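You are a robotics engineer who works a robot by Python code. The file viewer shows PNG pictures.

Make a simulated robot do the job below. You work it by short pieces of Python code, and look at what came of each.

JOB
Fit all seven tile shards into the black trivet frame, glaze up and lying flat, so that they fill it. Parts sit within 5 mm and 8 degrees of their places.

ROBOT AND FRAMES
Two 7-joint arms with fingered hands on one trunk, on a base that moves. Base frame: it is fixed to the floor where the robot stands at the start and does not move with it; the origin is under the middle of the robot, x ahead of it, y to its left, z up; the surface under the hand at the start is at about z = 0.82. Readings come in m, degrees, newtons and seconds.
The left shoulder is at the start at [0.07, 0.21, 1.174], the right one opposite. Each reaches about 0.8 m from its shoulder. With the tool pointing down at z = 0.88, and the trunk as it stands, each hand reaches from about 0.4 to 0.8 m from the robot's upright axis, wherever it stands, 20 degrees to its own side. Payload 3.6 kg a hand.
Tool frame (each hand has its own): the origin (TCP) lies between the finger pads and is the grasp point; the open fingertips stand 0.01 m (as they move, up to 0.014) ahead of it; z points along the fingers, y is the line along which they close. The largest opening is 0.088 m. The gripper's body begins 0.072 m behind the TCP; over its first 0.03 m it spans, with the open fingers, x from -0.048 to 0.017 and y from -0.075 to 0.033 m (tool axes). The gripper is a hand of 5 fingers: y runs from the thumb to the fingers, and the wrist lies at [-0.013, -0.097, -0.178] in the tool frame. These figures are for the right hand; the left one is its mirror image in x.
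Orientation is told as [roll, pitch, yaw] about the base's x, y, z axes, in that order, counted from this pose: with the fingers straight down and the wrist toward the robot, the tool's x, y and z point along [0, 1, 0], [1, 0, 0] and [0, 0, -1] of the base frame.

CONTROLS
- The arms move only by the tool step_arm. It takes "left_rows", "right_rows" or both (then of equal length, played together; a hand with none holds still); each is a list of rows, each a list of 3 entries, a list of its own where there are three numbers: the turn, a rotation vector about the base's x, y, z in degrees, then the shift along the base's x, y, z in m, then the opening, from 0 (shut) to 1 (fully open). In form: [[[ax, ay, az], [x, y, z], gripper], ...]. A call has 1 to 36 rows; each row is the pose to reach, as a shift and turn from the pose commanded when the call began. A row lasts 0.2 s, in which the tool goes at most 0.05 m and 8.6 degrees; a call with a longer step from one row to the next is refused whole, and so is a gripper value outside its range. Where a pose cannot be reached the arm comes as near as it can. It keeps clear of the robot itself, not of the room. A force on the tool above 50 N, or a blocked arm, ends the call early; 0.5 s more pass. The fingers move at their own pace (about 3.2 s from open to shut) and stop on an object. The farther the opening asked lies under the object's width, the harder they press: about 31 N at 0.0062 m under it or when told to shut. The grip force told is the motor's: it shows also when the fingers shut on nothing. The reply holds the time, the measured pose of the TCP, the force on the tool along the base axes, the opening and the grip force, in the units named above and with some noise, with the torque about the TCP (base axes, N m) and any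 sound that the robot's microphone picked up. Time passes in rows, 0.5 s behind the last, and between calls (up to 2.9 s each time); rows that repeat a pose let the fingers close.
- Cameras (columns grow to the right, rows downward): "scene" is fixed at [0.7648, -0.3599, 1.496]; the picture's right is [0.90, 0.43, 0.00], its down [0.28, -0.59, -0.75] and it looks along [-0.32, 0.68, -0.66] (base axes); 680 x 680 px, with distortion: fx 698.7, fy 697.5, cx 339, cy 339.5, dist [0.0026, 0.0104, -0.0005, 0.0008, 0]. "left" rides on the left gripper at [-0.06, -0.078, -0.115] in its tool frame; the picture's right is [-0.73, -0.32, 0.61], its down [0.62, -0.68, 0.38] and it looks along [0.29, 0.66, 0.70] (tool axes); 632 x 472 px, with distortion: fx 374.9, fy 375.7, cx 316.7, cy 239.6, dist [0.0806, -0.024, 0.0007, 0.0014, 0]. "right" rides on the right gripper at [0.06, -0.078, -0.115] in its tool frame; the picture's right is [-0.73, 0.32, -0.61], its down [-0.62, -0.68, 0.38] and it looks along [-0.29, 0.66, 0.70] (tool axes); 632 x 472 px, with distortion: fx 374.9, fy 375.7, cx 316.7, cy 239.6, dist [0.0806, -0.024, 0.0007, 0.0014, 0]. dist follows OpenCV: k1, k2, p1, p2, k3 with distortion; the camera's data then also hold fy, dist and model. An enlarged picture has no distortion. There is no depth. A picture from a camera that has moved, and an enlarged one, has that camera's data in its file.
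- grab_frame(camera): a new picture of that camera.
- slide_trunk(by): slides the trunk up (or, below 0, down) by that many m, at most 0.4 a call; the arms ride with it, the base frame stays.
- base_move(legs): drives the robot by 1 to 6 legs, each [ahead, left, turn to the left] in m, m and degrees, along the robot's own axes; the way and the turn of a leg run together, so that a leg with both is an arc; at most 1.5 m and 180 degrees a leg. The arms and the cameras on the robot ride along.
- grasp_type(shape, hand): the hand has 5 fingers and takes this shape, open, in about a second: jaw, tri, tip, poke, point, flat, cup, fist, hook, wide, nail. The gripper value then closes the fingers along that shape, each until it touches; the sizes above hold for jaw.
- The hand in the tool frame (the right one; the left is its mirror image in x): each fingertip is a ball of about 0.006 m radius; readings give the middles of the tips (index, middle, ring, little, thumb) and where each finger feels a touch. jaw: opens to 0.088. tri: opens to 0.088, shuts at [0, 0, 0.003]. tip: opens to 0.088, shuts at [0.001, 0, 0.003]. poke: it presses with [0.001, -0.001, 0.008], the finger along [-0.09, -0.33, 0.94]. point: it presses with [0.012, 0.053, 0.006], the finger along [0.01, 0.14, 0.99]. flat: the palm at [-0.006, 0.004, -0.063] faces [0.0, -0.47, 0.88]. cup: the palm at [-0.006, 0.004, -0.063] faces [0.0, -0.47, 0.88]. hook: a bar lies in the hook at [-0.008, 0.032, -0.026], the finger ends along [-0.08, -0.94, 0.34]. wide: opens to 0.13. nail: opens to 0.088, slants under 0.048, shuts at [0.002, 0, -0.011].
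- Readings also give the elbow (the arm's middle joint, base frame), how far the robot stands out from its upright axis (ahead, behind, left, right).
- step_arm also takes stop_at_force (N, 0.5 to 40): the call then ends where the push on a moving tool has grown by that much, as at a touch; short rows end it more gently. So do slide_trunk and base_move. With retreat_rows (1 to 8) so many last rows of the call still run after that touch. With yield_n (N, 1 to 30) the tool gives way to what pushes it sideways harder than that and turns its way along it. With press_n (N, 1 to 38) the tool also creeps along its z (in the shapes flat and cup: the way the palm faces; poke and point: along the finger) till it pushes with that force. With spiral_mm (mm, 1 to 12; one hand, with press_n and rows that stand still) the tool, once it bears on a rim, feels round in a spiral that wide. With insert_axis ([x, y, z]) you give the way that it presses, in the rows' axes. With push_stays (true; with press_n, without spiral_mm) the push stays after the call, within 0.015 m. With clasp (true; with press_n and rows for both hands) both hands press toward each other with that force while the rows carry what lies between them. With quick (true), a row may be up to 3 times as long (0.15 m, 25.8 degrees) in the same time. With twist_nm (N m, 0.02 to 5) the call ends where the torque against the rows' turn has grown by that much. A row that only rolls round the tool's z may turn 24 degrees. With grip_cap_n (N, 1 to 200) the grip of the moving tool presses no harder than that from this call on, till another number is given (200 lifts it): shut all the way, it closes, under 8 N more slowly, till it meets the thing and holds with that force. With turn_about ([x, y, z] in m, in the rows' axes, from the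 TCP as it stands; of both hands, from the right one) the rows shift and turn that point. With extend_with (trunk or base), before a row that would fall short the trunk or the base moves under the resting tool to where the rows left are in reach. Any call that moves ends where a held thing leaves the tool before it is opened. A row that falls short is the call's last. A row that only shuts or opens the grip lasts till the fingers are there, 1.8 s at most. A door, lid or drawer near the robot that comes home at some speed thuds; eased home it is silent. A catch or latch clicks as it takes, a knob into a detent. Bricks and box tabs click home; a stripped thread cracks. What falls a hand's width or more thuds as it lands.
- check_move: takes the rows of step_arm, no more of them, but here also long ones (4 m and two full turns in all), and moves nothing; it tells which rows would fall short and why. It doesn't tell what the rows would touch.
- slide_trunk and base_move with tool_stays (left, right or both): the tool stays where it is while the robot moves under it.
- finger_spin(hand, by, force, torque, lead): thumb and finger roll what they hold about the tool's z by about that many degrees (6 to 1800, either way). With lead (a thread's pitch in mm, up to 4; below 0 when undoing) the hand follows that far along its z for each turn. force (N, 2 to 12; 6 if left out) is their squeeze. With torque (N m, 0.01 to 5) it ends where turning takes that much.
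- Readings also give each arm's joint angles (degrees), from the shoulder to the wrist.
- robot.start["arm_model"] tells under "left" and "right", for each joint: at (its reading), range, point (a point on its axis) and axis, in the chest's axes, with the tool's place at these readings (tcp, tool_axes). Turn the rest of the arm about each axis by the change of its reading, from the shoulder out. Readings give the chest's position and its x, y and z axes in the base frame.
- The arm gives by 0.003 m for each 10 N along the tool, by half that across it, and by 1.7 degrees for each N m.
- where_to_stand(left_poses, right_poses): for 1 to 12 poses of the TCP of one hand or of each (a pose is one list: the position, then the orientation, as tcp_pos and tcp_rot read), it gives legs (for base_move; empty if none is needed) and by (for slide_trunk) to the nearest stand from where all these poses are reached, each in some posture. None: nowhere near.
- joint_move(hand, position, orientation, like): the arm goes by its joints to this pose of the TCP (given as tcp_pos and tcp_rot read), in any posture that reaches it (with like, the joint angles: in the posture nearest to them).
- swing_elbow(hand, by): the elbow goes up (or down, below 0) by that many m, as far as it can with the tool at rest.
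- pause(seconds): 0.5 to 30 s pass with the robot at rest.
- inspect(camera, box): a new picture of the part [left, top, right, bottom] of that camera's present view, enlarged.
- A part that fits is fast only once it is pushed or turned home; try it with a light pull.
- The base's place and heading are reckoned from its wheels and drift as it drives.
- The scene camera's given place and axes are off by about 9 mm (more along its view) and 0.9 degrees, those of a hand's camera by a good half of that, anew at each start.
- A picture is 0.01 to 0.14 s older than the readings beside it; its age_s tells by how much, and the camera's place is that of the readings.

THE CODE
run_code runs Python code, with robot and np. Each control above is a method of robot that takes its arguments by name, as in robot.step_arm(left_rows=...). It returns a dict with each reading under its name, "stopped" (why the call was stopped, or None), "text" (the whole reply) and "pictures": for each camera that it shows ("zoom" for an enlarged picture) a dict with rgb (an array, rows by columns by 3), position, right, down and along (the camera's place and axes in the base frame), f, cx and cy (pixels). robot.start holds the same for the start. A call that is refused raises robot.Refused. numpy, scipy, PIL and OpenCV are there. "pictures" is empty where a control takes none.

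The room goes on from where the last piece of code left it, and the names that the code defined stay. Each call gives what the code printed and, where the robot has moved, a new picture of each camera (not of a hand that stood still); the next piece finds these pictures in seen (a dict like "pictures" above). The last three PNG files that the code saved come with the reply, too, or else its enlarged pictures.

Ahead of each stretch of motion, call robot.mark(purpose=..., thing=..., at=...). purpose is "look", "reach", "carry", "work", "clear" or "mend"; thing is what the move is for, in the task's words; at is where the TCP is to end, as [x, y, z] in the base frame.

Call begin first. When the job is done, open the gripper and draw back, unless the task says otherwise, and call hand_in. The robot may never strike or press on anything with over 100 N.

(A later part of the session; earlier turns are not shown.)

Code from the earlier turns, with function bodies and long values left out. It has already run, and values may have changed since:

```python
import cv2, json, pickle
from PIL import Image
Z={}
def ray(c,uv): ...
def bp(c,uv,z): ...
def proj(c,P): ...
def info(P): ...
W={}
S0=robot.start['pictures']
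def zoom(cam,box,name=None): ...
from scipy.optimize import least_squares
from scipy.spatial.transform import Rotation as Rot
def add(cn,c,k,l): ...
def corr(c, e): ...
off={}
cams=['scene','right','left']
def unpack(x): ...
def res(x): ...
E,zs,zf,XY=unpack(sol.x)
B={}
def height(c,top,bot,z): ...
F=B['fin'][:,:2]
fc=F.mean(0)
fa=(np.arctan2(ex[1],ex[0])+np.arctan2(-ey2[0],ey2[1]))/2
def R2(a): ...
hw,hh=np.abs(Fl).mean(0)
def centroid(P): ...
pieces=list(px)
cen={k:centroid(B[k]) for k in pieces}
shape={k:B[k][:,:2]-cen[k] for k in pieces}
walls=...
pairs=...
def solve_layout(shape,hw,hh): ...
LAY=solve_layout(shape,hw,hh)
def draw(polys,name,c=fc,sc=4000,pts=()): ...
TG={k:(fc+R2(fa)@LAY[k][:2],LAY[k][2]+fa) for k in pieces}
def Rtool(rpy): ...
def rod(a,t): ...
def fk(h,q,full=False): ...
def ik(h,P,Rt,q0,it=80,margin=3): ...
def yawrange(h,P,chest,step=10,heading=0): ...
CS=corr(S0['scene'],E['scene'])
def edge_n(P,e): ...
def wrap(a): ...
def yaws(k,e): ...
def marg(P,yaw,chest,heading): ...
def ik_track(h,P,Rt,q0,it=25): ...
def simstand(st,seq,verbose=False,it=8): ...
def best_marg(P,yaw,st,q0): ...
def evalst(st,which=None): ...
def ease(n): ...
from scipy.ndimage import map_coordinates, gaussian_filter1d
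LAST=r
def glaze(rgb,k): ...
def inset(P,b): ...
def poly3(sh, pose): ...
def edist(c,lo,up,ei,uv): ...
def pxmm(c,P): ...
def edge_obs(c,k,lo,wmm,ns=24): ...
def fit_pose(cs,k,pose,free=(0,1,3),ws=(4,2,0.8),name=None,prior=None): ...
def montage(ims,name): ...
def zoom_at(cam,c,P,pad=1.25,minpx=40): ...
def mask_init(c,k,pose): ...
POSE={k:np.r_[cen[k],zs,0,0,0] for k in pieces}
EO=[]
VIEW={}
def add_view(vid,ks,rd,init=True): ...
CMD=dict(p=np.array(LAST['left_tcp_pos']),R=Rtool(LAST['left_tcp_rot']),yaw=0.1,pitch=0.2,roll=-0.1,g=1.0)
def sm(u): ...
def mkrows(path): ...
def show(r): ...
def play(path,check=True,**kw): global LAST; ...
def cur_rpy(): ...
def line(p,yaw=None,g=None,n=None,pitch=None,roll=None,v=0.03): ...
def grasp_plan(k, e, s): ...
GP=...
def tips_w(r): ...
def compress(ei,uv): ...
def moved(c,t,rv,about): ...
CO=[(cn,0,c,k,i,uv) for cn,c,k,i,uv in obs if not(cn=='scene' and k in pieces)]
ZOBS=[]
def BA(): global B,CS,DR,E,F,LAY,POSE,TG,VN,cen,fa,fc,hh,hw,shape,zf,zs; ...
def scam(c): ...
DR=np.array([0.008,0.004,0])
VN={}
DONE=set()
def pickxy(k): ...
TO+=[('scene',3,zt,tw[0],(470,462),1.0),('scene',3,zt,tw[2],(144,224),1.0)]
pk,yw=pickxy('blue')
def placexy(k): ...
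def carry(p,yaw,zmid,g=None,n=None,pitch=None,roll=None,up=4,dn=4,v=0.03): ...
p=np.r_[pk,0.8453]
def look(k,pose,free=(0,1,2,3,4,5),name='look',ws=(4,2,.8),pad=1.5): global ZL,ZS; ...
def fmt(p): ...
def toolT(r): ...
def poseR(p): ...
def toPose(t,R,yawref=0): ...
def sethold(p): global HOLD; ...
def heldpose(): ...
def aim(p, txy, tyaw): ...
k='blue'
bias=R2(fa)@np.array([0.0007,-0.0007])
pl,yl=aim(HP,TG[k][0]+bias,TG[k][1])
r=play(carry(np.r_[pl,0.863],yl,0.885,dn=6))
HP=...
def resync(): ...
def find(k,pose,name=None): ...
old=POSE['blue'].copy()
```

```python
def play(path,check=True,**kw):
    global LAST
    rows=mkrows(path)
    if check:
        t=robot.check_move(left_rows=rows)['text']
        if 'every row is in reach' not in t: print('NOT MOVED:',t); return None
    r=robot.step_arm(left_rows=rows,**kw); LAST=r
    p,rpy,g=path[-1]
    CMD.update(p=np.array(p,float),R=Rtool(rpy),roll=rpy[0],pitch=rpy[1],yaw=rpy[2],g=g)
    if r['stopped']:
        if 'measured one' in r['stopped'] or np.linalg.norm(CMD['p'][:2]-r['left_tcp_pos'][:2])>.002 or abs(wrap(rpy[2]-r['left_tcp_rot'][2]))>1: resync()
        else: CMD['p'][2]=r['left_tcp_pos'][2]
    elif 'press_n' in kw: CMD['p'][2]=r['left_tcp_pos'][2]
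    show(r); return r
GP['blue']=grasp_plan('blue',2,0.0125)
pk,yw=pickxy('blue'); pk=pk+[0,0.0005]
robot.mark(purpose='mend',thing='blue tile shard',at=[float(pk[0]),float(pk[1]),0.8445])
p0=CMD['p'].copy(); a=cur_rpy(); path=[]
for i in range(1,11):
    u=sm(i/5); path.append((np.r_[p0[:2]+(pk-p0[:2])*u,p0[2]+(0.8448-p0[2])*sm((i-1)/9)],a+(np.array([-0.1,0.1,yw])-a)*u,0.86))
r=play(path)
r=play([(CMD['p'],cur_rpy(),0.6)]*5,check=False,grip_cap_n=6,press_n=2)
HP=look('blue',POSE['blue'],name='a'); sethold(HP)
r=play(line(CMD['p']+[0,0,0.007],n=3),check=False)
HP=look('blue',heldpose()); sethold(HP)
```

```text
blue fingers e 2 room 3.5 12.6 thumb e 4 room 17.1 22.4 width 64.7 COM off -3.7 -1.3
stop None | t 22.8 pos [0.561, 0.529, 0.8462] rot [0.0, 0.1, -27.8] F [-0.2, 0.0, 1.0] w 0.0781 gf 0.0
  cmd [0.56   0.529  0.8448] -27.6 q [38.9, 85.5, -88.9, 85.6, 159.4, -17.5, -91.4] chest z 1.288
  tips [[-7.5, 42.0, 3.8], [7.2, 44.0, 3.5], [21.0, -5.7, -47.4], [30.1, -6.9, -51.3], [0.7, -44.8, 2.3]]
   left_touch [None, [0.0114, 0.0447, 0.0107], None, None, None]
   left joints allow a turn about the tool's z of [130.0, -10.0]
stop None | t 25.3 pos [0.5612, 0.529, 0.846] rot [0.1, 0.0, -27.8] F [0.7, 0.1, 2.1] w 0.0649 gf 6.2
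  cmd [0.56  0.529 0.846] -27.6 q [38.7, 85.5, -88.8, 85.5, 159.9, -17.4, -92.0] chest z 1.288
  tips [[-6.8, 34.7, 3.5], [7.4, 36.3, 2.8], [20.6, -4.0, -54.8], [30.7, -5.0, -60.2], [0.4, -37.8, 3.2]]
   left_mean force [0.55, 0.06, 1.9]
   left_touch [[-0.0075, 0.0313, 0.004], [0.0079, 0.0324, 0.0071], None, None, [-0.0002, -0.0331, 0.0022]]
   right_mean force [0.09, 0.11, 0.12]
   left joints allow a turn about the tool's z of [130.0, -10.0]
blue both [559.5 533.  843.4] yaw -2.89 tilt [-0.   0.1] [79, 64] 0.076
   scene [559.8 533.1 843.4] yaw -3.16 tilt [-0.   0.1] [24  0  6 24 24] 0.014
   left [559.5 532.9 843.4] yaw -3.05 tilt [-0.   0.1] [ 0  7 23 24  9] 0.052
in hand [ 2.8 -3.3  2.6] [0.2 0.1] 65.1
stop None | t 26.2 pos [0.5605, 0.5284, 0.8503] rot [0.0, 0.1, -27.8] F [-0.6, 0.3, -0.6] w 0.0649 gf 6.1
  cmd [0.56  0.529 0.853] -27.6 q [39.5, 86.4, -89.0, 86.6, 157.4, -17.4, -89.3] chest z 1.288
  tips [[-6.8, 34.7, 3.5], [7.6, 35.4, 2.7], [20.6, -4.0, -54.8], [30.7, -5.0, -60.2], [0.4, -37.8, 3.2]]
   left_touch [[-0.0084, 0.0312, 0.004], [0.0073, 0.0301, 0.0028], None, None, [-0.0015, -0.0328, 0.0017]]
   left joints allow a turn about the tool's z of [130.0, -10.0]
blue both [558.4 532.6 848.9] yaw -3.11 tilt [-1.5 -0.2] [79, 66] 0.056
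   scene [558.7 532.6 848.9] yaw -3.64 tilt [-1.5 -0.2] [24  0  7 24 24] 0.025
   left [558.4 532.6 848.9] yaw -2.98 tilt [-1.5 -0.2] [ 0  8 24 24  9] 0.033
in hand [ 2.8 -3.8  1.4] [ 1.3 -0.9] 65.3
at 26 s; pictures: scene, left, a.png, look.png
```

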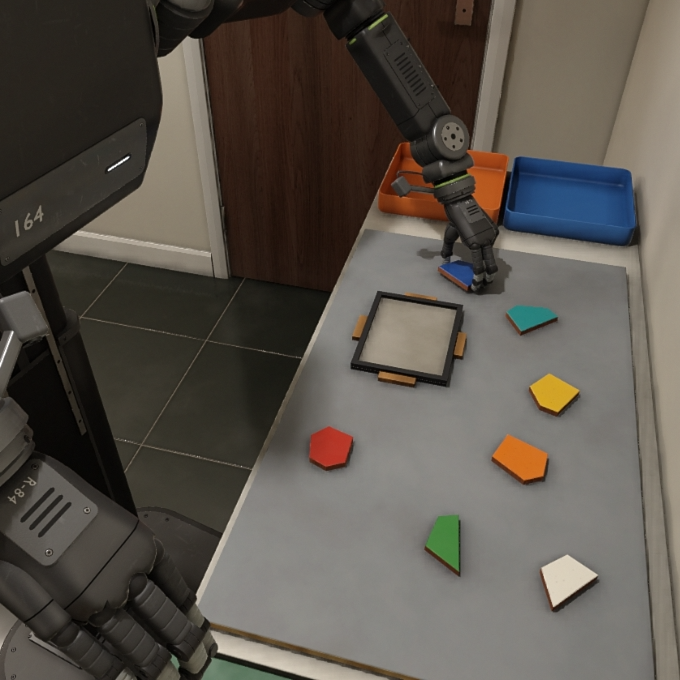

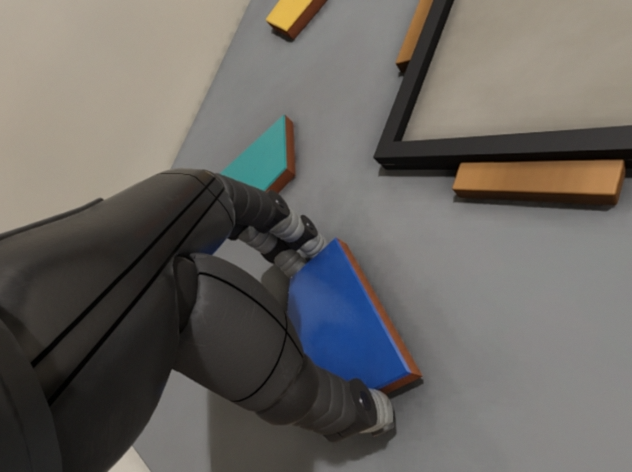

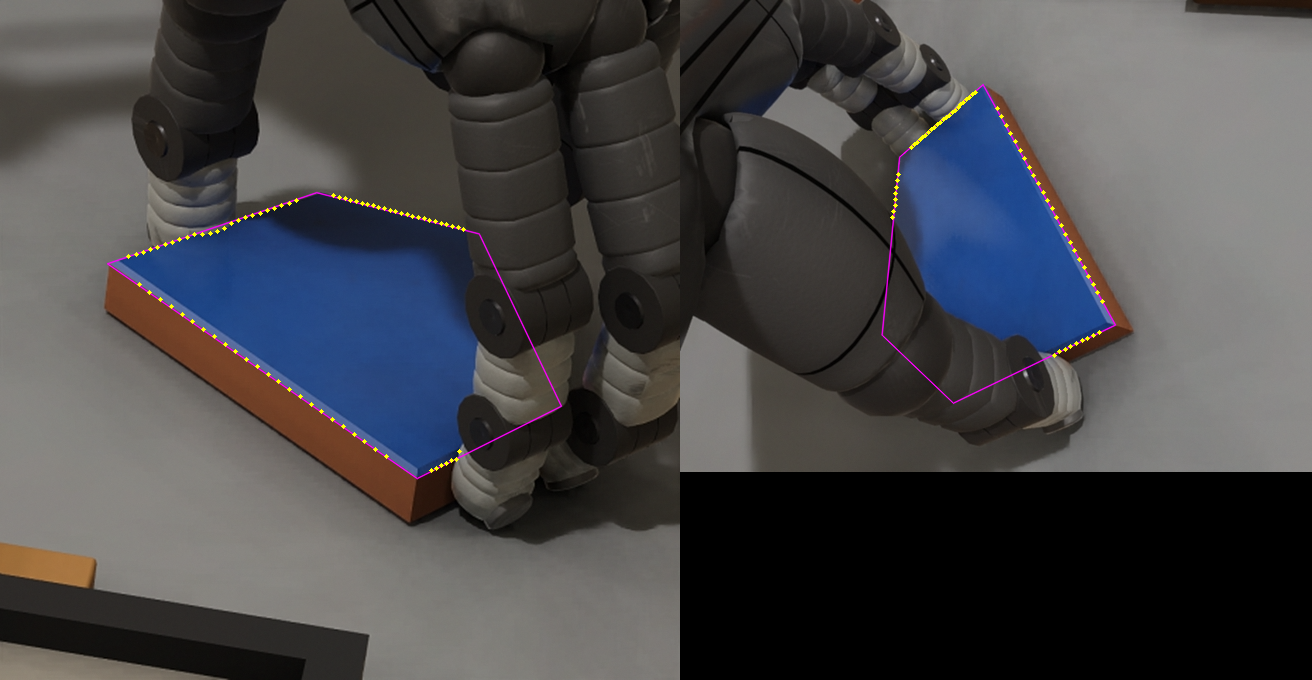

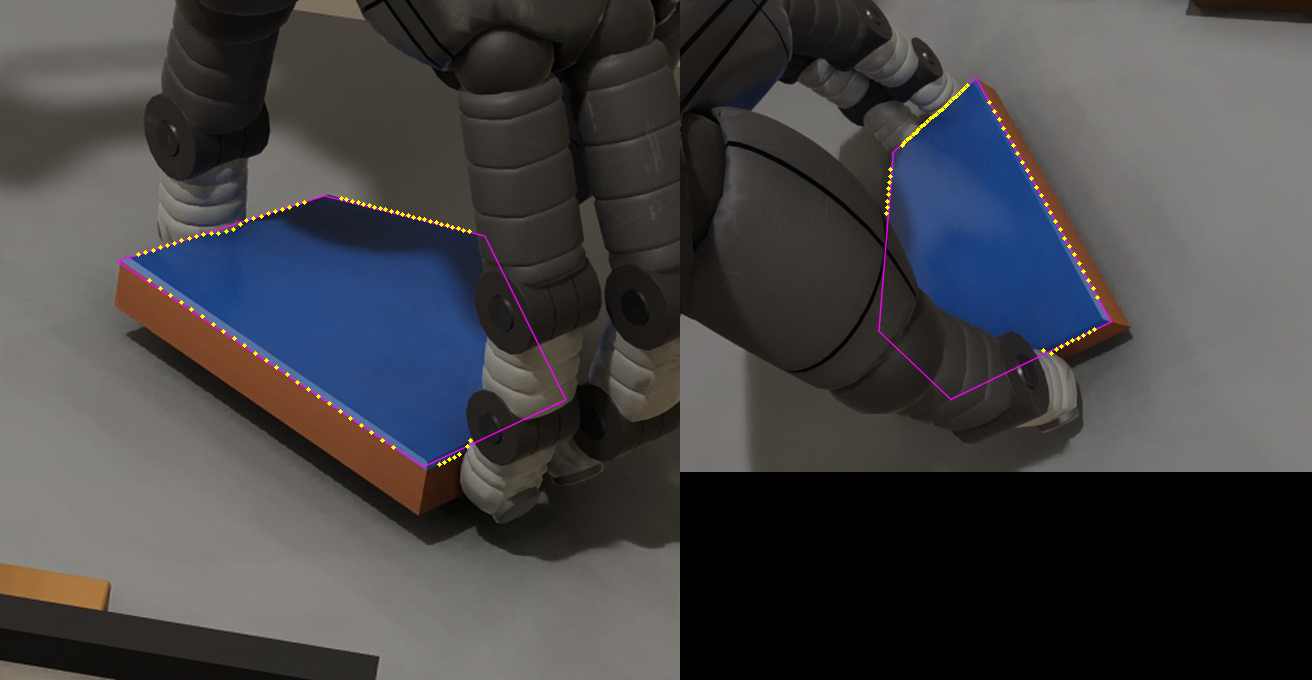

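```python
CMD['p'][2]=0.8505
robot.mark(purpose='carry',thing='blue tile shard',at=[float(pl[0]),float(pl[1]),0.856])
r=play(line(CMD['p']+[0,0,0.014],n=3),check=False)
HP=look('blue',heldpose()); sethold(HP)
```

```text
stop None | t 27.3 pos [0.5619, 0.53, 0.8646] rot [0.0, 0.1, -27.8] F [-0.6, 0.0, -0.3] w 0.0649 gf 5.9
  cmd [0.56   0.529  0.8645] -27.6 q [40.9, 88.3, -88.8, 88.6, 152.7, -18.1, -84.4] chest z 1.288
  tips [[-6.8, 34.7, 3.5], [7.6, 35.4, 2.7], [20.6, -4.0, -54.8], [30.7, -5.0, -60.2], [0.4, -37.8, 3.2]]
   left_touch [[-0.0077, 0.031, 0.004], [0.0069, 0.0307, 0.003], None, None, [0.0, -0.0328, 0.0019]]
   left joints allow a turn about the tool's z of [130.0, -10.0]
blue both [559.7 534.1 862.7] yaw -2.87 tilt [-1.6  0.6] [76, 65] 0.048
   scene [559.3 533.8 862.7] yaw -2.86 tilt [-1.6  0.6] [24  0  7 24 24] 0.085
   left [559.7 534.1 862.7] yaw -2.82 tilt [-1.6  0.6] [ 0  7 24 24  9] 0.022
in hand [ 2.6 -3.8  1.9] [ 1.7 -0.3] 65.1
at 27 s; pictures: scene, left, look.png
```

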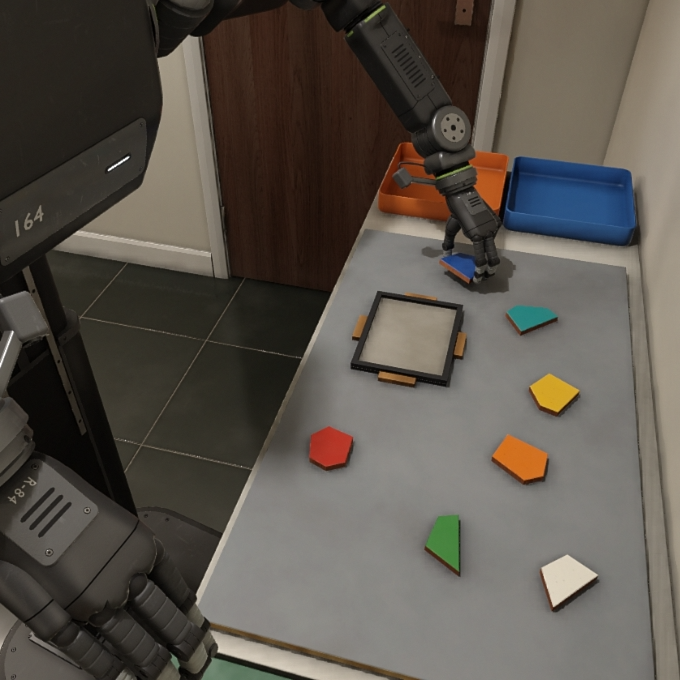

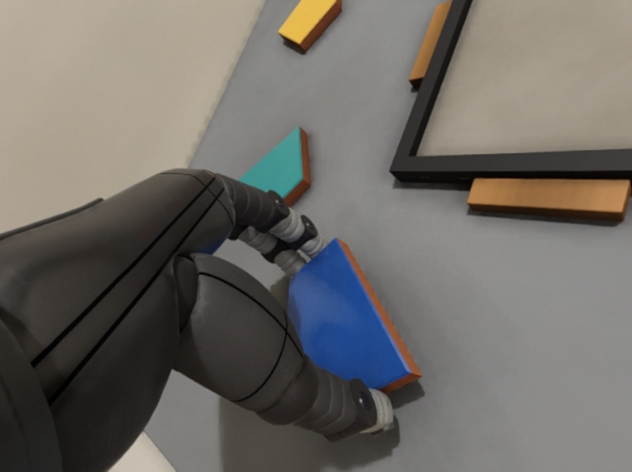

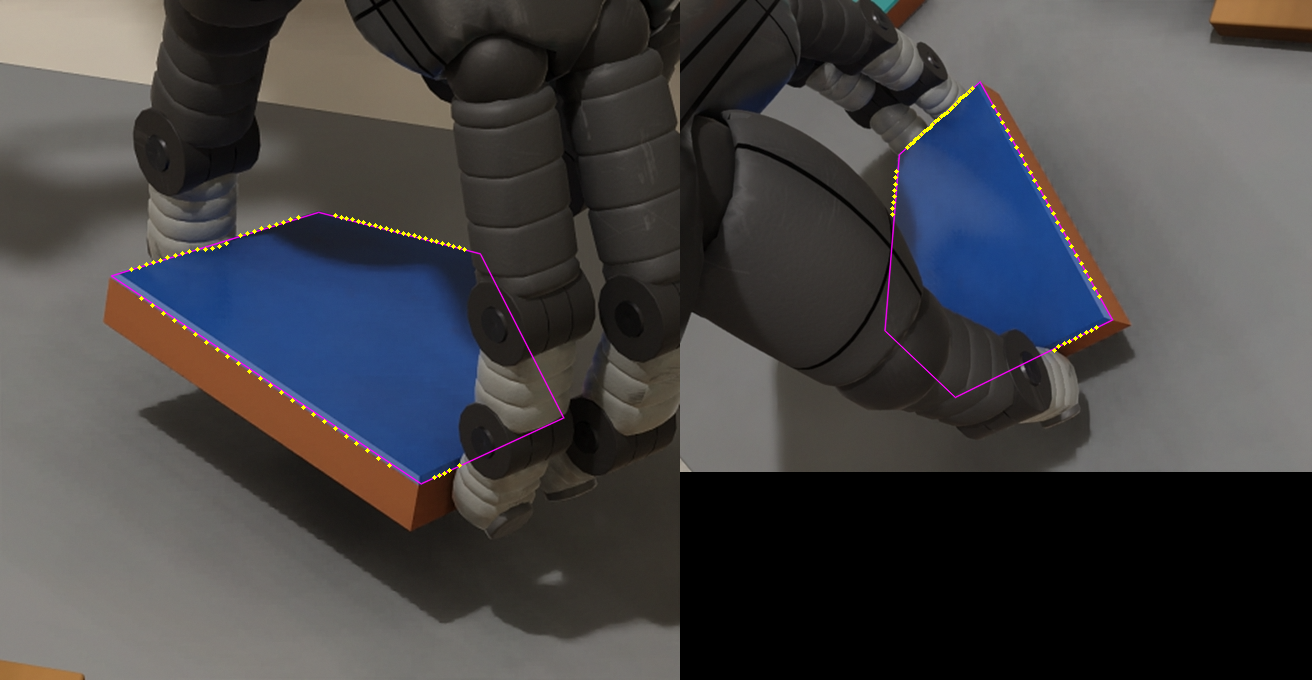

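```python
pl,yl=aim(HP,TG[k][0]+bias,TG[k][1]); print(pl,yl)
path=line(np.r_[pl,0.862],yaw=yl,n=27); path=[(p+[0,0,0.005*np.sin(np.pi*(i+1)/27)],a,g) for i,(p,a,g) in enumerate(path)]
r=play(path)
if r: HP=look(k,heldpose(),pad=1.7); sethold(HP); print('target',TG[k][0],np.degrees(TG[k][1]))
```

```text
[0.5001 0.4113] -169.32792300567496
stop None | t 33.1 pos [0.5022, 0.4115, 0.8627] rot [0.0, 0.0, -169.3] F [0.7, 0.5, -0.6] w 0.0652 gf 5.8
  cmd [0.5001 0.4113 0.862 ] -169.3 q [75.1, 65.1, -118.1, 94.4, 104.2, -78.2, -146.1] chest z 1.2861
  tips [[-8.3, 35.1, 4.3], [7.6, 35.4, 2.7], [20.6, -4.0, -54.8], [31.6, -4.2, -59.3], [0.4, -37.8, 3.2]]
   left_touch [[-0.0082, 0.0309, 0.0047], [0.0072, 0.0313, 0.003], None, None, [-0.0012, -0.0327, 0.0021]]
   left joints allow a turn about the tool's z of [70.0, -120.0]
blue both [504.8 409.9 861.6] yaw -146.56 tilt [ 1.6 -1.1] [65, 25] 0.067
   scene [504.8 409.9 861.6] yaw -146.40 tilt [ 1.6 -1.1] [12 24  9 14  8] 0.057
   left [508.9 409.6 861.6] yaw -144.10 tilt [ 1.6 -1.1] [ 0  9 10 24  5] 0.023
in hand [ 2.1 -2.2  1.1] [1.4 1.4] 67.3
target [0.5035 0.41  ] -144.62260236053828
at 33 s; pictures: scene, left, look.png
```

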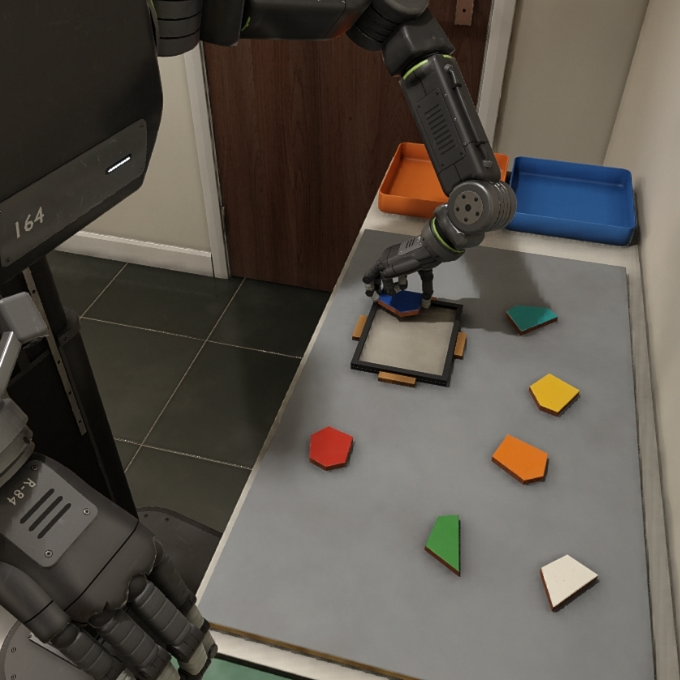

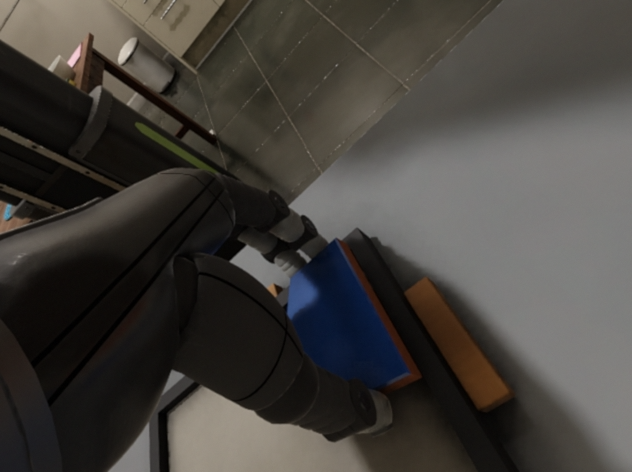

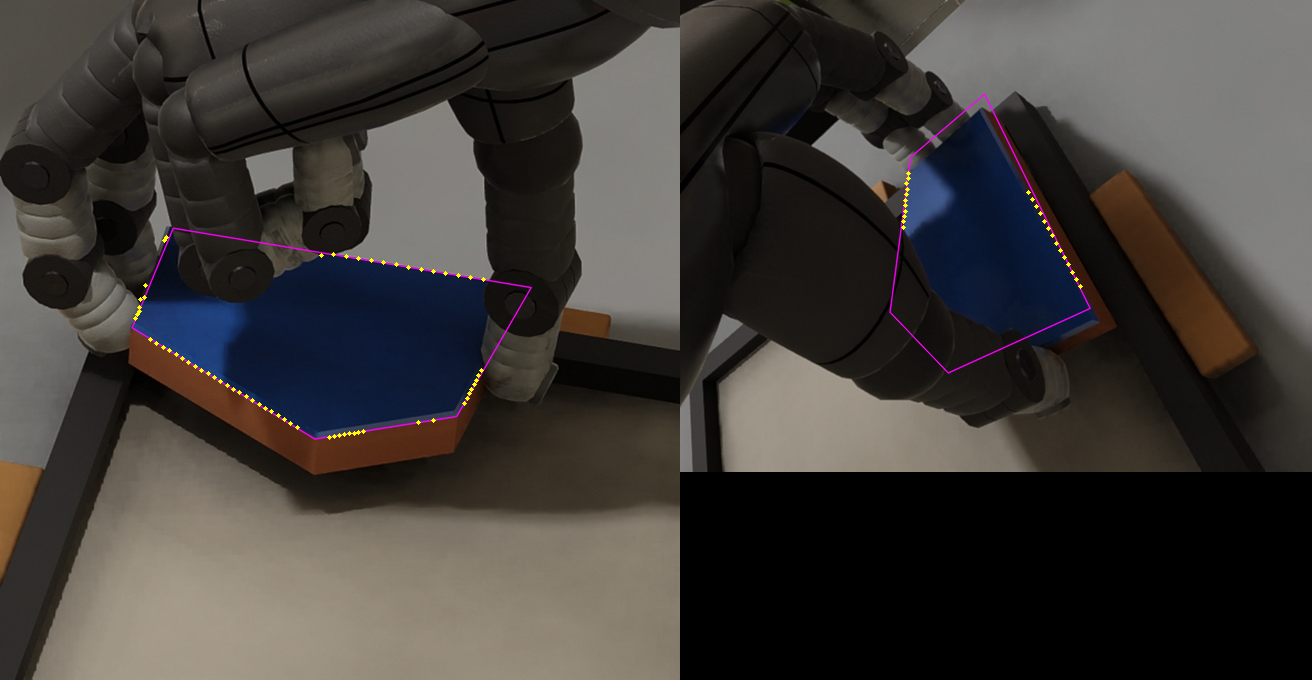

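```python
FP=np.r_[fc,fa,hw,hh,0.008,zf,0.006,0.011]
def frame_lines(FP):
    cx,cy,a,w,h,rw,z,d1,d2=FP; R=R2(a); L=[]
    sg=np.array([[-1,1],[1,1],[1,-1],[-1,-1]])
    for outer in (0,1):
        Cn=(sg*[w+rw*outer,h+rw*outer])@R.T+[cx,cy]
        for bot in (0,1):
            zz=z-bot*(d2 if outer else d1)
            for j in range(4): L.append([np.r_[Cn[j],zz],np.r_[Cn[(j+1)%4],zz]])
    return np.array(L) # id = outer*8+bot*4+j
HANDPOLY=np.array([(0,228),(100,192),(165,162),(215,165),(285,190),(335,240),(335,275),(300,292),(310,345),(345,362),(405,385),(405,450),(330,460),(200,400),(130,472),(0,472)],np.float32)
def frame_obs(c,wmm,full=None,ns=40,only=None):
    img=cv2.GaussianBlur(c['rgb'].astype(np.float32).max(2),(0,0),0.8); H,Wd=img.shape; L=frame_lines(FP); EI=[];UV=[]
    for i,(p,q) in enumerate(L):
        outer,bot=i//8,(i//4)%2; d=(q-p)/np.linalg.norm(q-p); n=np.array([-d[1],d[0],0])*(1 if outer else -1)
        sees=(c['position']-p)@n
        if (sees>0)!=bool(bot) or abs(sees)<.005 or (only is not None and i not in only): continue
        for u in np.linspace(.04,.96,ns):
            P=p+(q-p)*u
            if (P-c['position'])@c['along']<.05: continue
            if outer and bot and abs(u-.5)*np.linalg.norm(q-p)<.033: continue
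            if full is not None:
                dv=P-full['position']
                if dv@full['along']/np.linalg.norm(dv)<.66 or cv2.pointPolygonTest(HANDPOLY,tuple(map(float,proj(full,P)[0])),False)>0: continue
            a,b,o=proj(c,np.array([P,P+d*.001,P+(np.array([0,0,-.001]) if bot else n*.001)])); t=(b-a)/np.linalg.norm(b-a); nn=np.array([t[1],-t[0]]); nn*=np.sign((o-a)@nn)
            s=pxmm(c,P); w=max(2.5,wmm*s); ts=np.arange(-w-3,w+3.01,.5); pts=a+ts[:,None]*nn
            if pts.min()<1 or pts[:,0].max()>Wd-2 or pts[:,1].max()>H-2: continue
            pr=map_coordinates(img,[pts[:,1],pts[:,0]],order=1); g=gaussian_filter1d(pr,1.5,order=1)
            cand=[j for j in range(6,len(ts)-6) if g[j]>=g[j-1] and g[j]>g[j+1] and pr[j-6]<62 and pr[j+6]>1.5*pr[j-6]+6]
            if not cand: continue
            j=cand[0] if bot else min(cand,key=lambda j:abs(ts[j])); oo=0.5*(g[j-1]-g[j+1])/(g[j-1]-2*g[j]+g[j+1]-1e-9)
            EI.append(i);UV.append(a+(ts[j]+oo*.5)*nn)
    return np.array(EI,int),np.array(UV).reshape(-1,2)
def fdist(c,L,ei,uv):
    # signed distance (mm) of each pixel's ray from its model line
    d=ray(c,uv); p=L[ei,0]; t=L[ei,1]-p; n=np.cross(d,t); n/=np.linalg.norm(n,axis=1)[:,None]
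    return ((p-c['position'])*n).sum(1)*1000
def undist(c):
    K=np.array([[c['f'],0,c['cx']],[0,c['fy'],c['cy']],[0,0,1]]); d=dict(c); d['rgb']=cv2.undistort(c['rgb'],K,np.array(c['dist'])); del d['dist']; return d
def left_tiles():
    full=robot.grab_frame(camera='left')['pictures']['left']; c0=corr(full,E['left']); L=frame_lines(FP)[[0,1,2,3,8,9,10,11]]
    P=np.concatenate([p+(q-p)*np.linspace(0,1,20)[:,None] for p,q in L]); dv=P-c0['position']; P=P[dv@c0['along']/np.linalg.norm(dv,axis=1)>.66]; Q=proj(c0,P); T=[]
    for x in (0,210,421):
        for y in (0,157,315):
            m=(Q[:,0]>x)&(Q[:,0]<x+211)&(Q[:,1]>y)&(Q[:,1]<y+157)
            if sum(cv2.pointPolygonTest(HANDPOLY,tuple(map(float,q)),False)<0 for q in Q[m])>2: T.append(zoom('left',[x,y,x+211,y+157]))
    return full,T
def anchor(full,T,ws=(6,2,.8),st=.002,name='anchor'):
    x=np.zeros(6); about=np.array(LAST['left_tcp_pos']); L=frame_lines(FP); Tc=[corr(t,E['left']) for t in T]; fu=corr(full,E['left'])
    for w in ws:
        O=[frame_obs(moved(c,x[:3],x[3:],about),w,moved(fu,x[:3],x[3:],about)) for c in Tc]
        f=lambda x:np.concatenate([fdist(moved(c,x[:3],x[3:],about),L,*o) for c,o in zip(Tc,O) if len(o[0])]+[np.tile(x/np.r_[st,st,.001,[.002]*3]*.1,9)])
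        s=least_squares(f,x,loss='cauchy',f_scale=w/5,x_scale=.001); x=s.x
    print('anchor',(x[:3]*1e3).round(2),np.degrees(x[3:]).round(2),np.bincount(np.concatenate([o[0] for o in O]),minlength=16),np.median(np.abs(s.fun[:-54])).round(3))
    if name:
        im=cv2.resize((255*(full['rgb']/255.)**.7).astype(np.uint8),None,fx=2,fy=2); fm=moved(fu,x[:3],x[3:],about)
        for c,o in zip(Tc,O):
            if len(o[0]):
                e=fdist(moved(c,x[:3],x[3:],about),L,*o)
                for uv,ee in zip(proj(fu,c['position']+ray(c,o[1])),e): cv2.circle(im,(int(uv[0]*2+1),int(uv[1]*2+1)),2,(0,255,0) if abs(ee)<.2 else (255,0,0),-1)
        Image.fromarray(im).save(name+'.png')
    return x,O
o=frame_obs(scam(Z['frame']),1.0); e=fdist(scam(Z['frame']),frame_lines(FP),*o)
print([(i,(o[0]==i).sum(),np.median(e[o[0]==i]).round(2)) for i in np.unique(o[0])])
FO=[('scene',0,Z['frame'],*o)]
full,T=left_tiles(); x,O=anchor(full,T)
```

```text
[(np.int64(1), np.int64(39), np.float64(0.15)), (np.int64(2), np.int64(40), np.float64(-0.03)), (np.int64(4), np.int64(40), np.float64(0.13)), (np.int64(7), np.int64(3), np.float64(-1.04)), (np.int64(8), np.int64(40), np.float64(0.07)), (np.int64(11), np.int64(38), np.float64(0.4)), (np.int64(13), np.int64(2), np.float64(-0.36)), (np.int64(14), np.int64(18), np.float64(0.4))]
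anchor [-0.3   4.26  0.62] [-0.06 -0.02 -0.04] [28  0  0  0  0  0  8  0  0  0  0  0 11  0  0  0] 0.05
at 33 s; pictures: anchor.png
```

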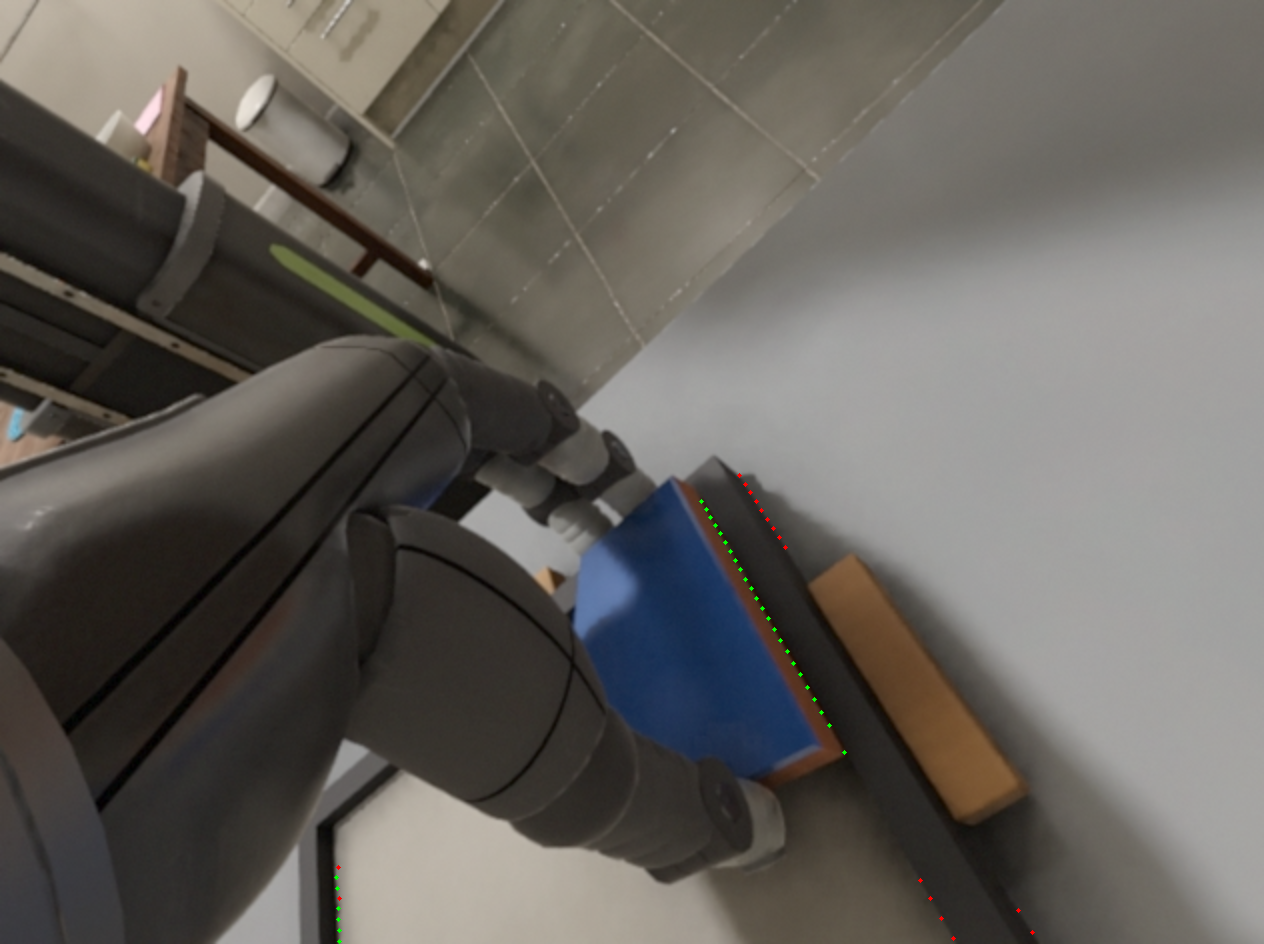

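```python
def gam(im,g=.6): return (255*(im/255.)**g).astype(np.uint8)
za=zoom('left',[315,200,421,279]); zb=zoom('left',[120,370,226,449])
montage([gam(za['rgb']),gam(zb['rgb'])],'a')
L=frame_lines(FP)
print(proj(corr(za,E['left']),L[[8,12],0]),proj(corr(zb,E['left']),L[[3,7,11],0]))
zc=zoom('scene',[345,330,405,390]); zd=zoom('scene',[410,335,470,395]); montage([gam(zc['rgb']),gam(zd['rgb'])],'b')
print(proj(scam(zc),L[[3,11,15],0]),proj(scam(zd),L[[2,10,14],0]))
```

```text
[[263.1845 102.8799]
 [331.3378 157.5672]] [[239.6589 195.3368]
 [293.2317 200.8231]
 [187.0641 160.5459]]
[[145.888  340.1062]
 [ 65.5311 372.0835]
 [ 64.0633 437.9581]] [[359.4215 459.6018]
 [416.9653 518.3616]
 [406.9788 584.4113]]
at 33 s; pictures: a.png, b.png
```

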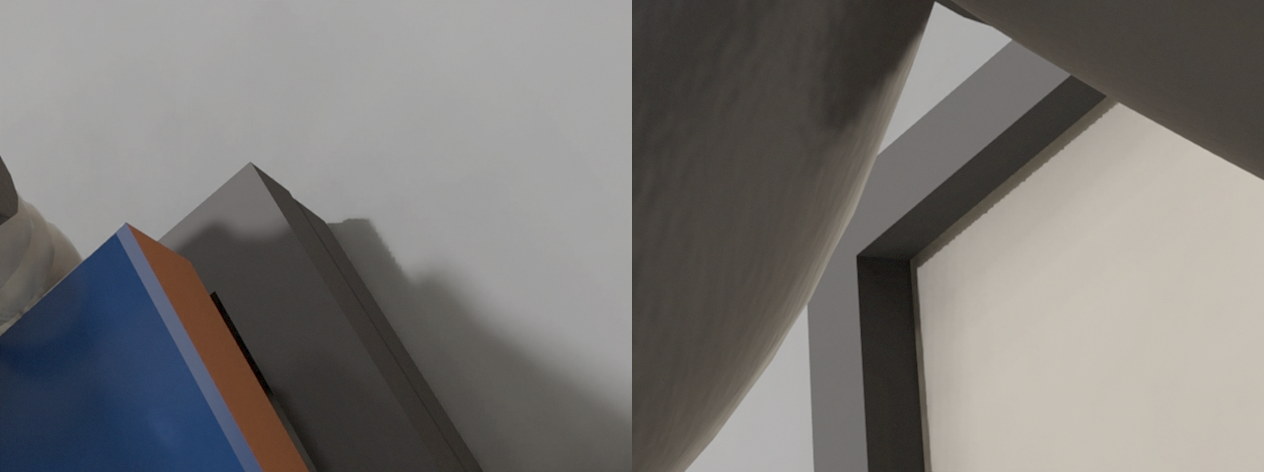

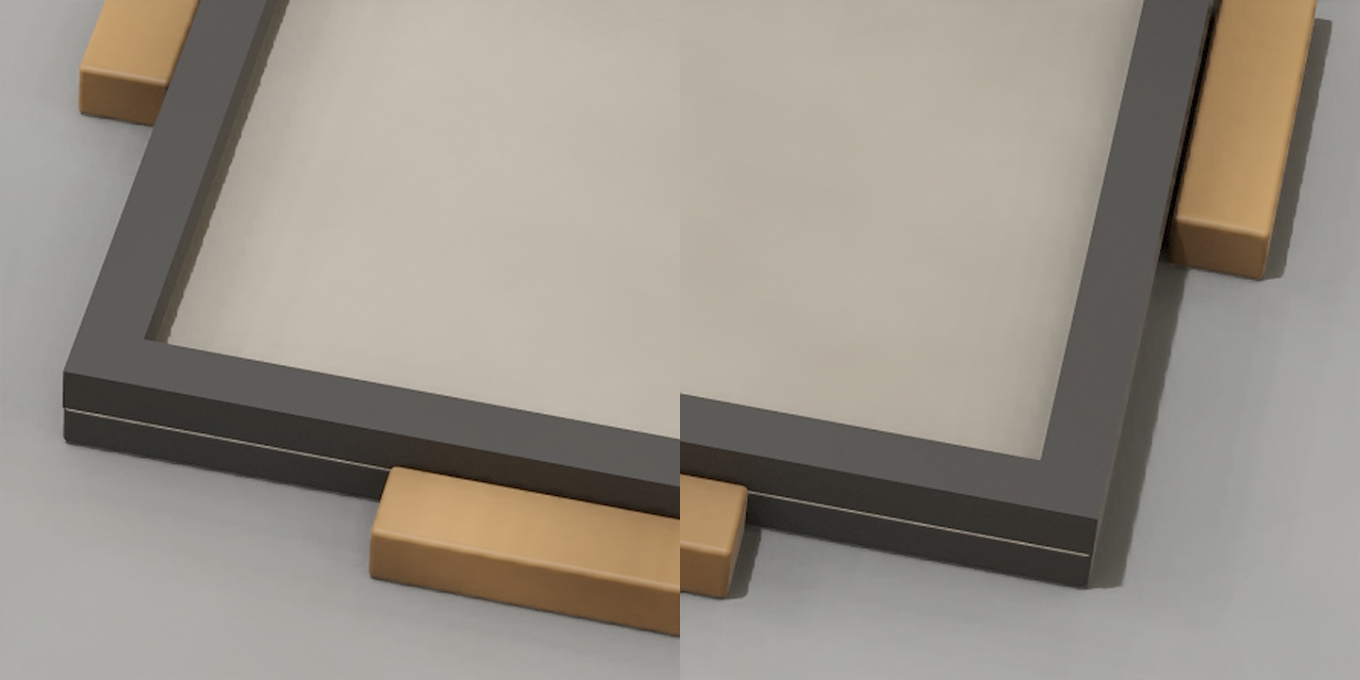

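```python
VIEW[5]=LAST
CO+=[('left',5,za,'fout',0,(251,162)),('left',5,za,'fin',0,(216,291)),('left',5,zb,'fin',3,(225,256)),
('scene',0,zc,'fin',3,(145,339)),('scene',0,zc,'fout',3,(64,372)),('scene',0,zd,'fin',2,(361,460)),('scene',0,zd,'fout',2,(417,519))]
def BA():
    global E,zs,zf,B,cen,shape,POSE,CS,F,fc,fa,hw,hh,LAY,TG,DR,VN,FP
    vids=sorted(VIEW); nv=len(vids); EOc=[(cn,v,c,k,*compress(ei,uv)) for cn,v,c,k,ei,uv in EO]; EOc=[e for e in EOc if len(e[4])]
    FOc=[(cn,v,c,*compress(ei,uv)) for cn,v,c,ei,uv in FO]; FOc=[e for e in FOc if len(e[3])]
    def up(x):
        return {c:x[6*i:6*i+6] for i,c in enumerate(cams)},x[18],x[19],x[20:23],{v:x[23+6*i:29+6*i] for i,v in enumerate(vids)},x[23+6*nv:-6].reshape(-1,2),np.r_[x[-6:],x[19],.006,.0116]
    def rs(x,parts=False):
        E,zs,zf,dr,VN,XY,FP=up(x); cache={}; L=frame_lines(FP)
        def cam(cn,v,c):
            if id(c) not in cache:
                d=corr(c,E[cn])
                if cn=='scene' or v==0: d=moved(d,np.r_[dr[:2],0],[0,0,dr[2]],np.array([.19,.04,0]))
                else: d=moved(d,VN[v][:3],VN[v][3:],np.array(VIEW[v]['left_tcp_pos']))
                cache[id(c)]=d
            return cache[id(c)]
        P3={k:poly3(XY[off[k]:off[k]+len(W[k])],np.array([0,0,zs,0,0,0])) for k in pieces}
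        r1=[edist(cam(cn,v,c),*P3[k],ei,uv)/pxmm(cam(cn,v,c),P3[k][0].mean(0))/0.12 for cn,v,c,k,ei,uv in EOc]
        r2=[(proj(cam(cn,v,c),L[i+8*(k=='fout'),0] if k[0]=='f' else np.r_[XY[off[k]+i],zs])[0]-uv)/(1.5 if k[0]=='f' else 2.5) for cn,v,c,k,i,uv in CO]
        r3=[(proj(cam(cn,v,c),P+VN[v][:3])[0]-uv)/pxmm(cam(cn,v,c),P)/s for cn,v,c,P,uv,s in TO]
        r4=[np.r_[E[cn][:3]/np.array([.005,.005,.008]),E[cn][3:]/np.radians(.55)]/(1 if cn=='scene' else .55) for cn in cams]
        r4+=[dr/np.array([.01,.01,.01]),[(zf-zs-.0031)/.0003]]+[[(zs-z)/s] for z,s in ZOBS]
        r5=[VN[v]/np.r_[[.0007]*3,[np.radians(.09)]*3]/(3 if v==1 else 1) for v in vids]
        r6=[fdist(cam(cn,v,c),L,ei,uv)/np.where((ei//4)%2,.5,.15) for cn,v,c,ei,uv in FOc]
        if parts: return r1,r2,r3,r4,r5,r6
        return np.concatenate(r1+r2+r3+r4+r5+r6)
    x0=np.r_[np.concatenate([E[c] for c in cams]),zs,zf,DR,np.concatenate([VN.get(v,np.zeros(6)) for v in vids]),np.concatenate([B[k][:,:2] for k in pieces]).ravel(),FP[:6]]
    s=least_squares(rs,x0,x_scale=.001,loss='soft_l1',f_scale=1.5,max_nfev=30)
    E,zs,zf,DR,VN,XY,FP=up(s.x); sd=np.sqrt(np.diag(np.linalg.inv(s.jac.T@s.jac)))
    pr=rs(s.x,True); print('rms',[round(float(np.sqrt(np.mean(np.concatenate(p)**2))),2) for p in pr],'zs',round(zs,4),'+-',round(sd[18]*1e3,2),'drift',DR*1e3)
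    print('tips res',np.round(pr[2],1).tolist())
    for c in cams: print(c,E[c][:3]*1000,np.degrees(E[c][3:]))
    for v in vids: print(v,(VN[v][:3]*1000).round(1),np.degrees(VN[v][3:]).round(2))
    B={k:np.c_[XY[off[k]:off[k]+len(W[k])],np.full(len(W[k]),zs)] for k in pieces}
    cen={k:centroid(B[k]) for k in pieces}; shape={k:B[k][:,:2]-cen[k] for k in pieces}
    for k in pieces:
        if k not in DONE: POSE[k]=np.r_[cen[k],zs,0,0,0]
    CS=scam(S0['scene']); fc=FP[:2].copy(); fa,hw,hh=FP[2:5]; F=frame_lines(FP)[:4,0,:2]; print('frame',FP,np.degrees(fa))
    LAY=solve_layout(shape,hw,hh); TG={k:(fc+R2(fa)@LAY[k][:2],LAY[k][2]+fa) for k in pieces}
ZOBS=[(0.8438,0.0006)]
BA()
```

```text
rms [0.86, 0.41, 1.4, 0.78, 0.8, 0.43] zs 0.8436 +- 0.48 drift [ 6.9197  3.3999 -1.5054]
tips res [[-1.7, -0.9], [0.2, -1.8], [1.1, 1.6], [1.2, 0.8], [2.1, -1.6], [1.9, -0.2]]
scene [ 3.3131  1.9903 -8.5443] [-0.4074 -0.3571 -0.7168]
right [-1.6462 -1.6195 -2.7394] [ 0.0436  0.1644 -0.4503]
left [-3.0684 -2.5322 -6.6898] [ 0.164  -0.1225  0.2079]
1 [-0.1  0.3 -1.4] [ 0.2  -0.19 -0.04]
2 [-0.4 -0.3 -0.1] [-0.01  0.01  0.03]
3 [ 1.   0.3 -0.1] [-0.07 -0.02  0.07]
4 [ 0.7 -0.7  0.4] [-0.01 -0.02  0.02]
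5 [-2.1  0.7  0.5] [-0.04 -0.   -0.07]
frame [0.5387 0.3604 0.1953 0.0577 0.0756 0.008  0.8467 0.006  0.0116] 11.190681114967429
gaps [1.2489 0.6356] rms 0.029060943698723224 0.06554887720438554
at 33 s; pictures: none, as the robot has not moved
```

```python
PLACED={}
def prism_hull(c,k,p,grow=0.002):
    lo,_=poly3(inset(shape[k],-grow),p); return cv2.convexHull(proj(c,np.r_[lo,lo-poseR(p)[:,2]*.0084]).astype(np.float32))
def mask_out(c,o,hulls,fu=None):
    if not len(o[0]): return o
    m=np.array([all(cv2.pointPolygonTest(h,tuple(map(float,uv)),False)<0 for h in hulls) for uv in o[1]])
    if fu is not None: m&=np.array([cv2.pointPolygonTest(HANDPOLY,tuple(map(float,uv)),False)<0 for uv in proj(fu,c['position']+ray(c,o[1]))])
    return o[0][m],o[1][m]
def gaps(k,p,others=None):
    others=PLACED if others is None else others
    lo,_=poly3(shape[k],p); P=(lo-poseR(p)[:,2]*.0084)[:,:2]; Pl=(P-fc)@R2(fa); s=[]
    for e,w in walls.get(k,[]):
        sg=1 if w[0]=='+' else -1; s.append((w,[round(float(1e3*(hw-sg*Pl[v,0] if w[1]=='x' else hh-sg*Pl[v,1])),1) for v in(e,(e+1)%len(P))]))
    for a,i,b,j in pairs+[(b,j,a,i) for a,i,b,j in pairs]:
        if a==k and b in others:
            Q=poly3(shape[b],others[b])[0][:,:2]; pq,_,_,n=edge_n(Q,j); s.append((b,[round(float(1e3*(P[v]-pq)@n),1) for v in(i,(i+1)%len(P))]))
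    return s
def look2(k,pose=None,name='look',x0=None):
    pose=heldpose() if pose is None else np.array(pose); about=np.array(LAST['left_tcp_pos']); L=frame_lines(FP); p00=pose.copy()
    full=robot.grab_frame(camera='left')['pictures']['left']; fu0=corr(full,E['left']); P=poly3(shape[k],pose)[0]
    cs=scam(zoom_at('scene',CS,P,pad=1.8)); cl0=corr(zoom_at('left',fu0,P,pad=1.3),E['left'])
    Tc=[corr(zoom('left',[x,y,x+211,y+157]),E['left']) for x,y in((210,0),(421,0),(210,157),(421,157),(0,315),(210,315),(421,315))]
    pl_,Ol,_=fit_pose([cl0],k,pose); ps_,Os,_=fit_pose([cs],k,pose)
    x=np.zeros(6)
    if x0 is not None: x[:3]=x0
    elif len(Os[0][0])>30 and np.linalg.norm(ps_[:2]-pl_[:2])<.005: x[:2]=ps_[:2]-pl_[:2]
    pose=pl_.copy(); pose[:3]+=x[:3]; mv=lambda c,x:moved(c,x[:3],x[3:],about)
    for w in (2,1.2,.7):
        lo,up=poly3(shape[k],pose); os_=edge_obs(cs,k,lo,w); ol=edge_obs(mv(cl0,x),k,lo,w); fu=mv(fu0,x); OF=[];OP=[]
        for c0 in Tc:
            c=mv(c0,x); hh_=[prism_hull(c,k,pose)]
            o=mask_out(c,frame_obs(c,w,fu),hh_+[prism_hull(c,j,PLACED[j],.0015) for j in PLACED if j!=k])
            if len(o[0]): OF.append((c0,o))
            for j in PLACED:
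                if j==k: continue
                PJ=poly3(shape[j],PLACED[j])
                if ((PJ[0]-c['position'])@c['along']).min()<.04: continue
                o=mask_out(c,edge_obs(c,j,PJ[0],w),hh_,fu)
                if len(o[0]): OP.append((c0,PJ,o))
        def f(v,parts=False):
            p,x=v[:6],v[6:]; lo,up=poly3(shape[k],p); cl=mv(cl0,x)
            rr=[[edist(cs,lo,up,*os_)/pxmm(cs,p)],[edist(cl,lo,up,*ol)/pxmm(cl,p)],[fdist(mv(c,x),L,*o)*np.where((o[0]//4)%2,.3,1) for c,o in OF],[edist(mv(c,x),*PJ,*o)/pxmm(c,PJ[0].mean(0)) for c,PJ,o in OP]]
            if parts: return rr
            pr=np.r_[x/np.r_[.0015,.0015,.001,[.002]*3],(p[2]-x[2]-p00[2])/.0008,(p[4:]-p00[4:])/.03]*.05
            return np.concatenate(sum(rr,[])+[np.tile(pr,16)])
        s=least_squares(f,np.r_[pose,x],loss='cauchy',f_scale=w/5,x_scale=np.r_[[.001]*3,[.03]*3,[.001]*3,[.005]*3]); pose,x=s.x[:6],s.x[6:]
    rr=f(s.x,True); print(k,fmt(pose),'cam off',(x[:3]*1e3).round(1),np.degrees(x[3:]).round(2),[(len(np.concatenate(a)),float(np.median(np.abs(np.concatenate(a))).round(2))) for a in rr if len(a) and len(np.concatenate(a))])
    print('  target',(TG[k][0]*1e3).round(1),np.degrees(TG[k][1]).round(2),'gaps',gaps(k,pose))
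    a=gam(cs['rgb'],.8); b=cv2.resize(gam(full['rgb'],.8),None,fx=1.44,fy=1.44)
    dot=lambda im,uv,e:cv2.circle(im,(int(round(uv[0])),int(round(uv[1]))),1,(0,255,0) if abs(e)<.2 else (255,0,255),-1)
    for uv,e in zip(os_[1],rr[0][0]): dot(a,uv,e)
    for c,o,ee in [(cl0,ol,rr[1][0])]+[(c,o,e) for (c,o),e in zip(OF,rr[2])]+[(c,o,e) for (c,_,o),e in zip(OP,rr[3])]:
        if len(o[0]):
            for uv,e in zip(proj(fu0,c['position']+ray(c,o[1])),ee): dot(b,uv*1.44+.22,e)
    montage([a,b],name)
    ph=pose.copy(); ph[:3]-=x[:3]; sethold(ph)
    return pose
HOLD=(np.array([.0026,-.0038,.0019]),HOLD[1])
HP=look2('blue')
```

```text
blue [505.4 410.2 860.4] yaw -144.69 tilt [1.4 0.2] cam off [-0.9  1.2  0.6] [-0.    0.02 -0.04] [(62, 0.03), (45, 0.02), (22, 0.02)]
  target [505.2 408.4] -144.65 gaps [('-x', [1.0, 1.1]), ('+y', [-1.3, -1.3])]
in hand [ 3.2 -3.5  2.9] [1.4 0.1] 65.4
at 33 s; pictures: look.png
```

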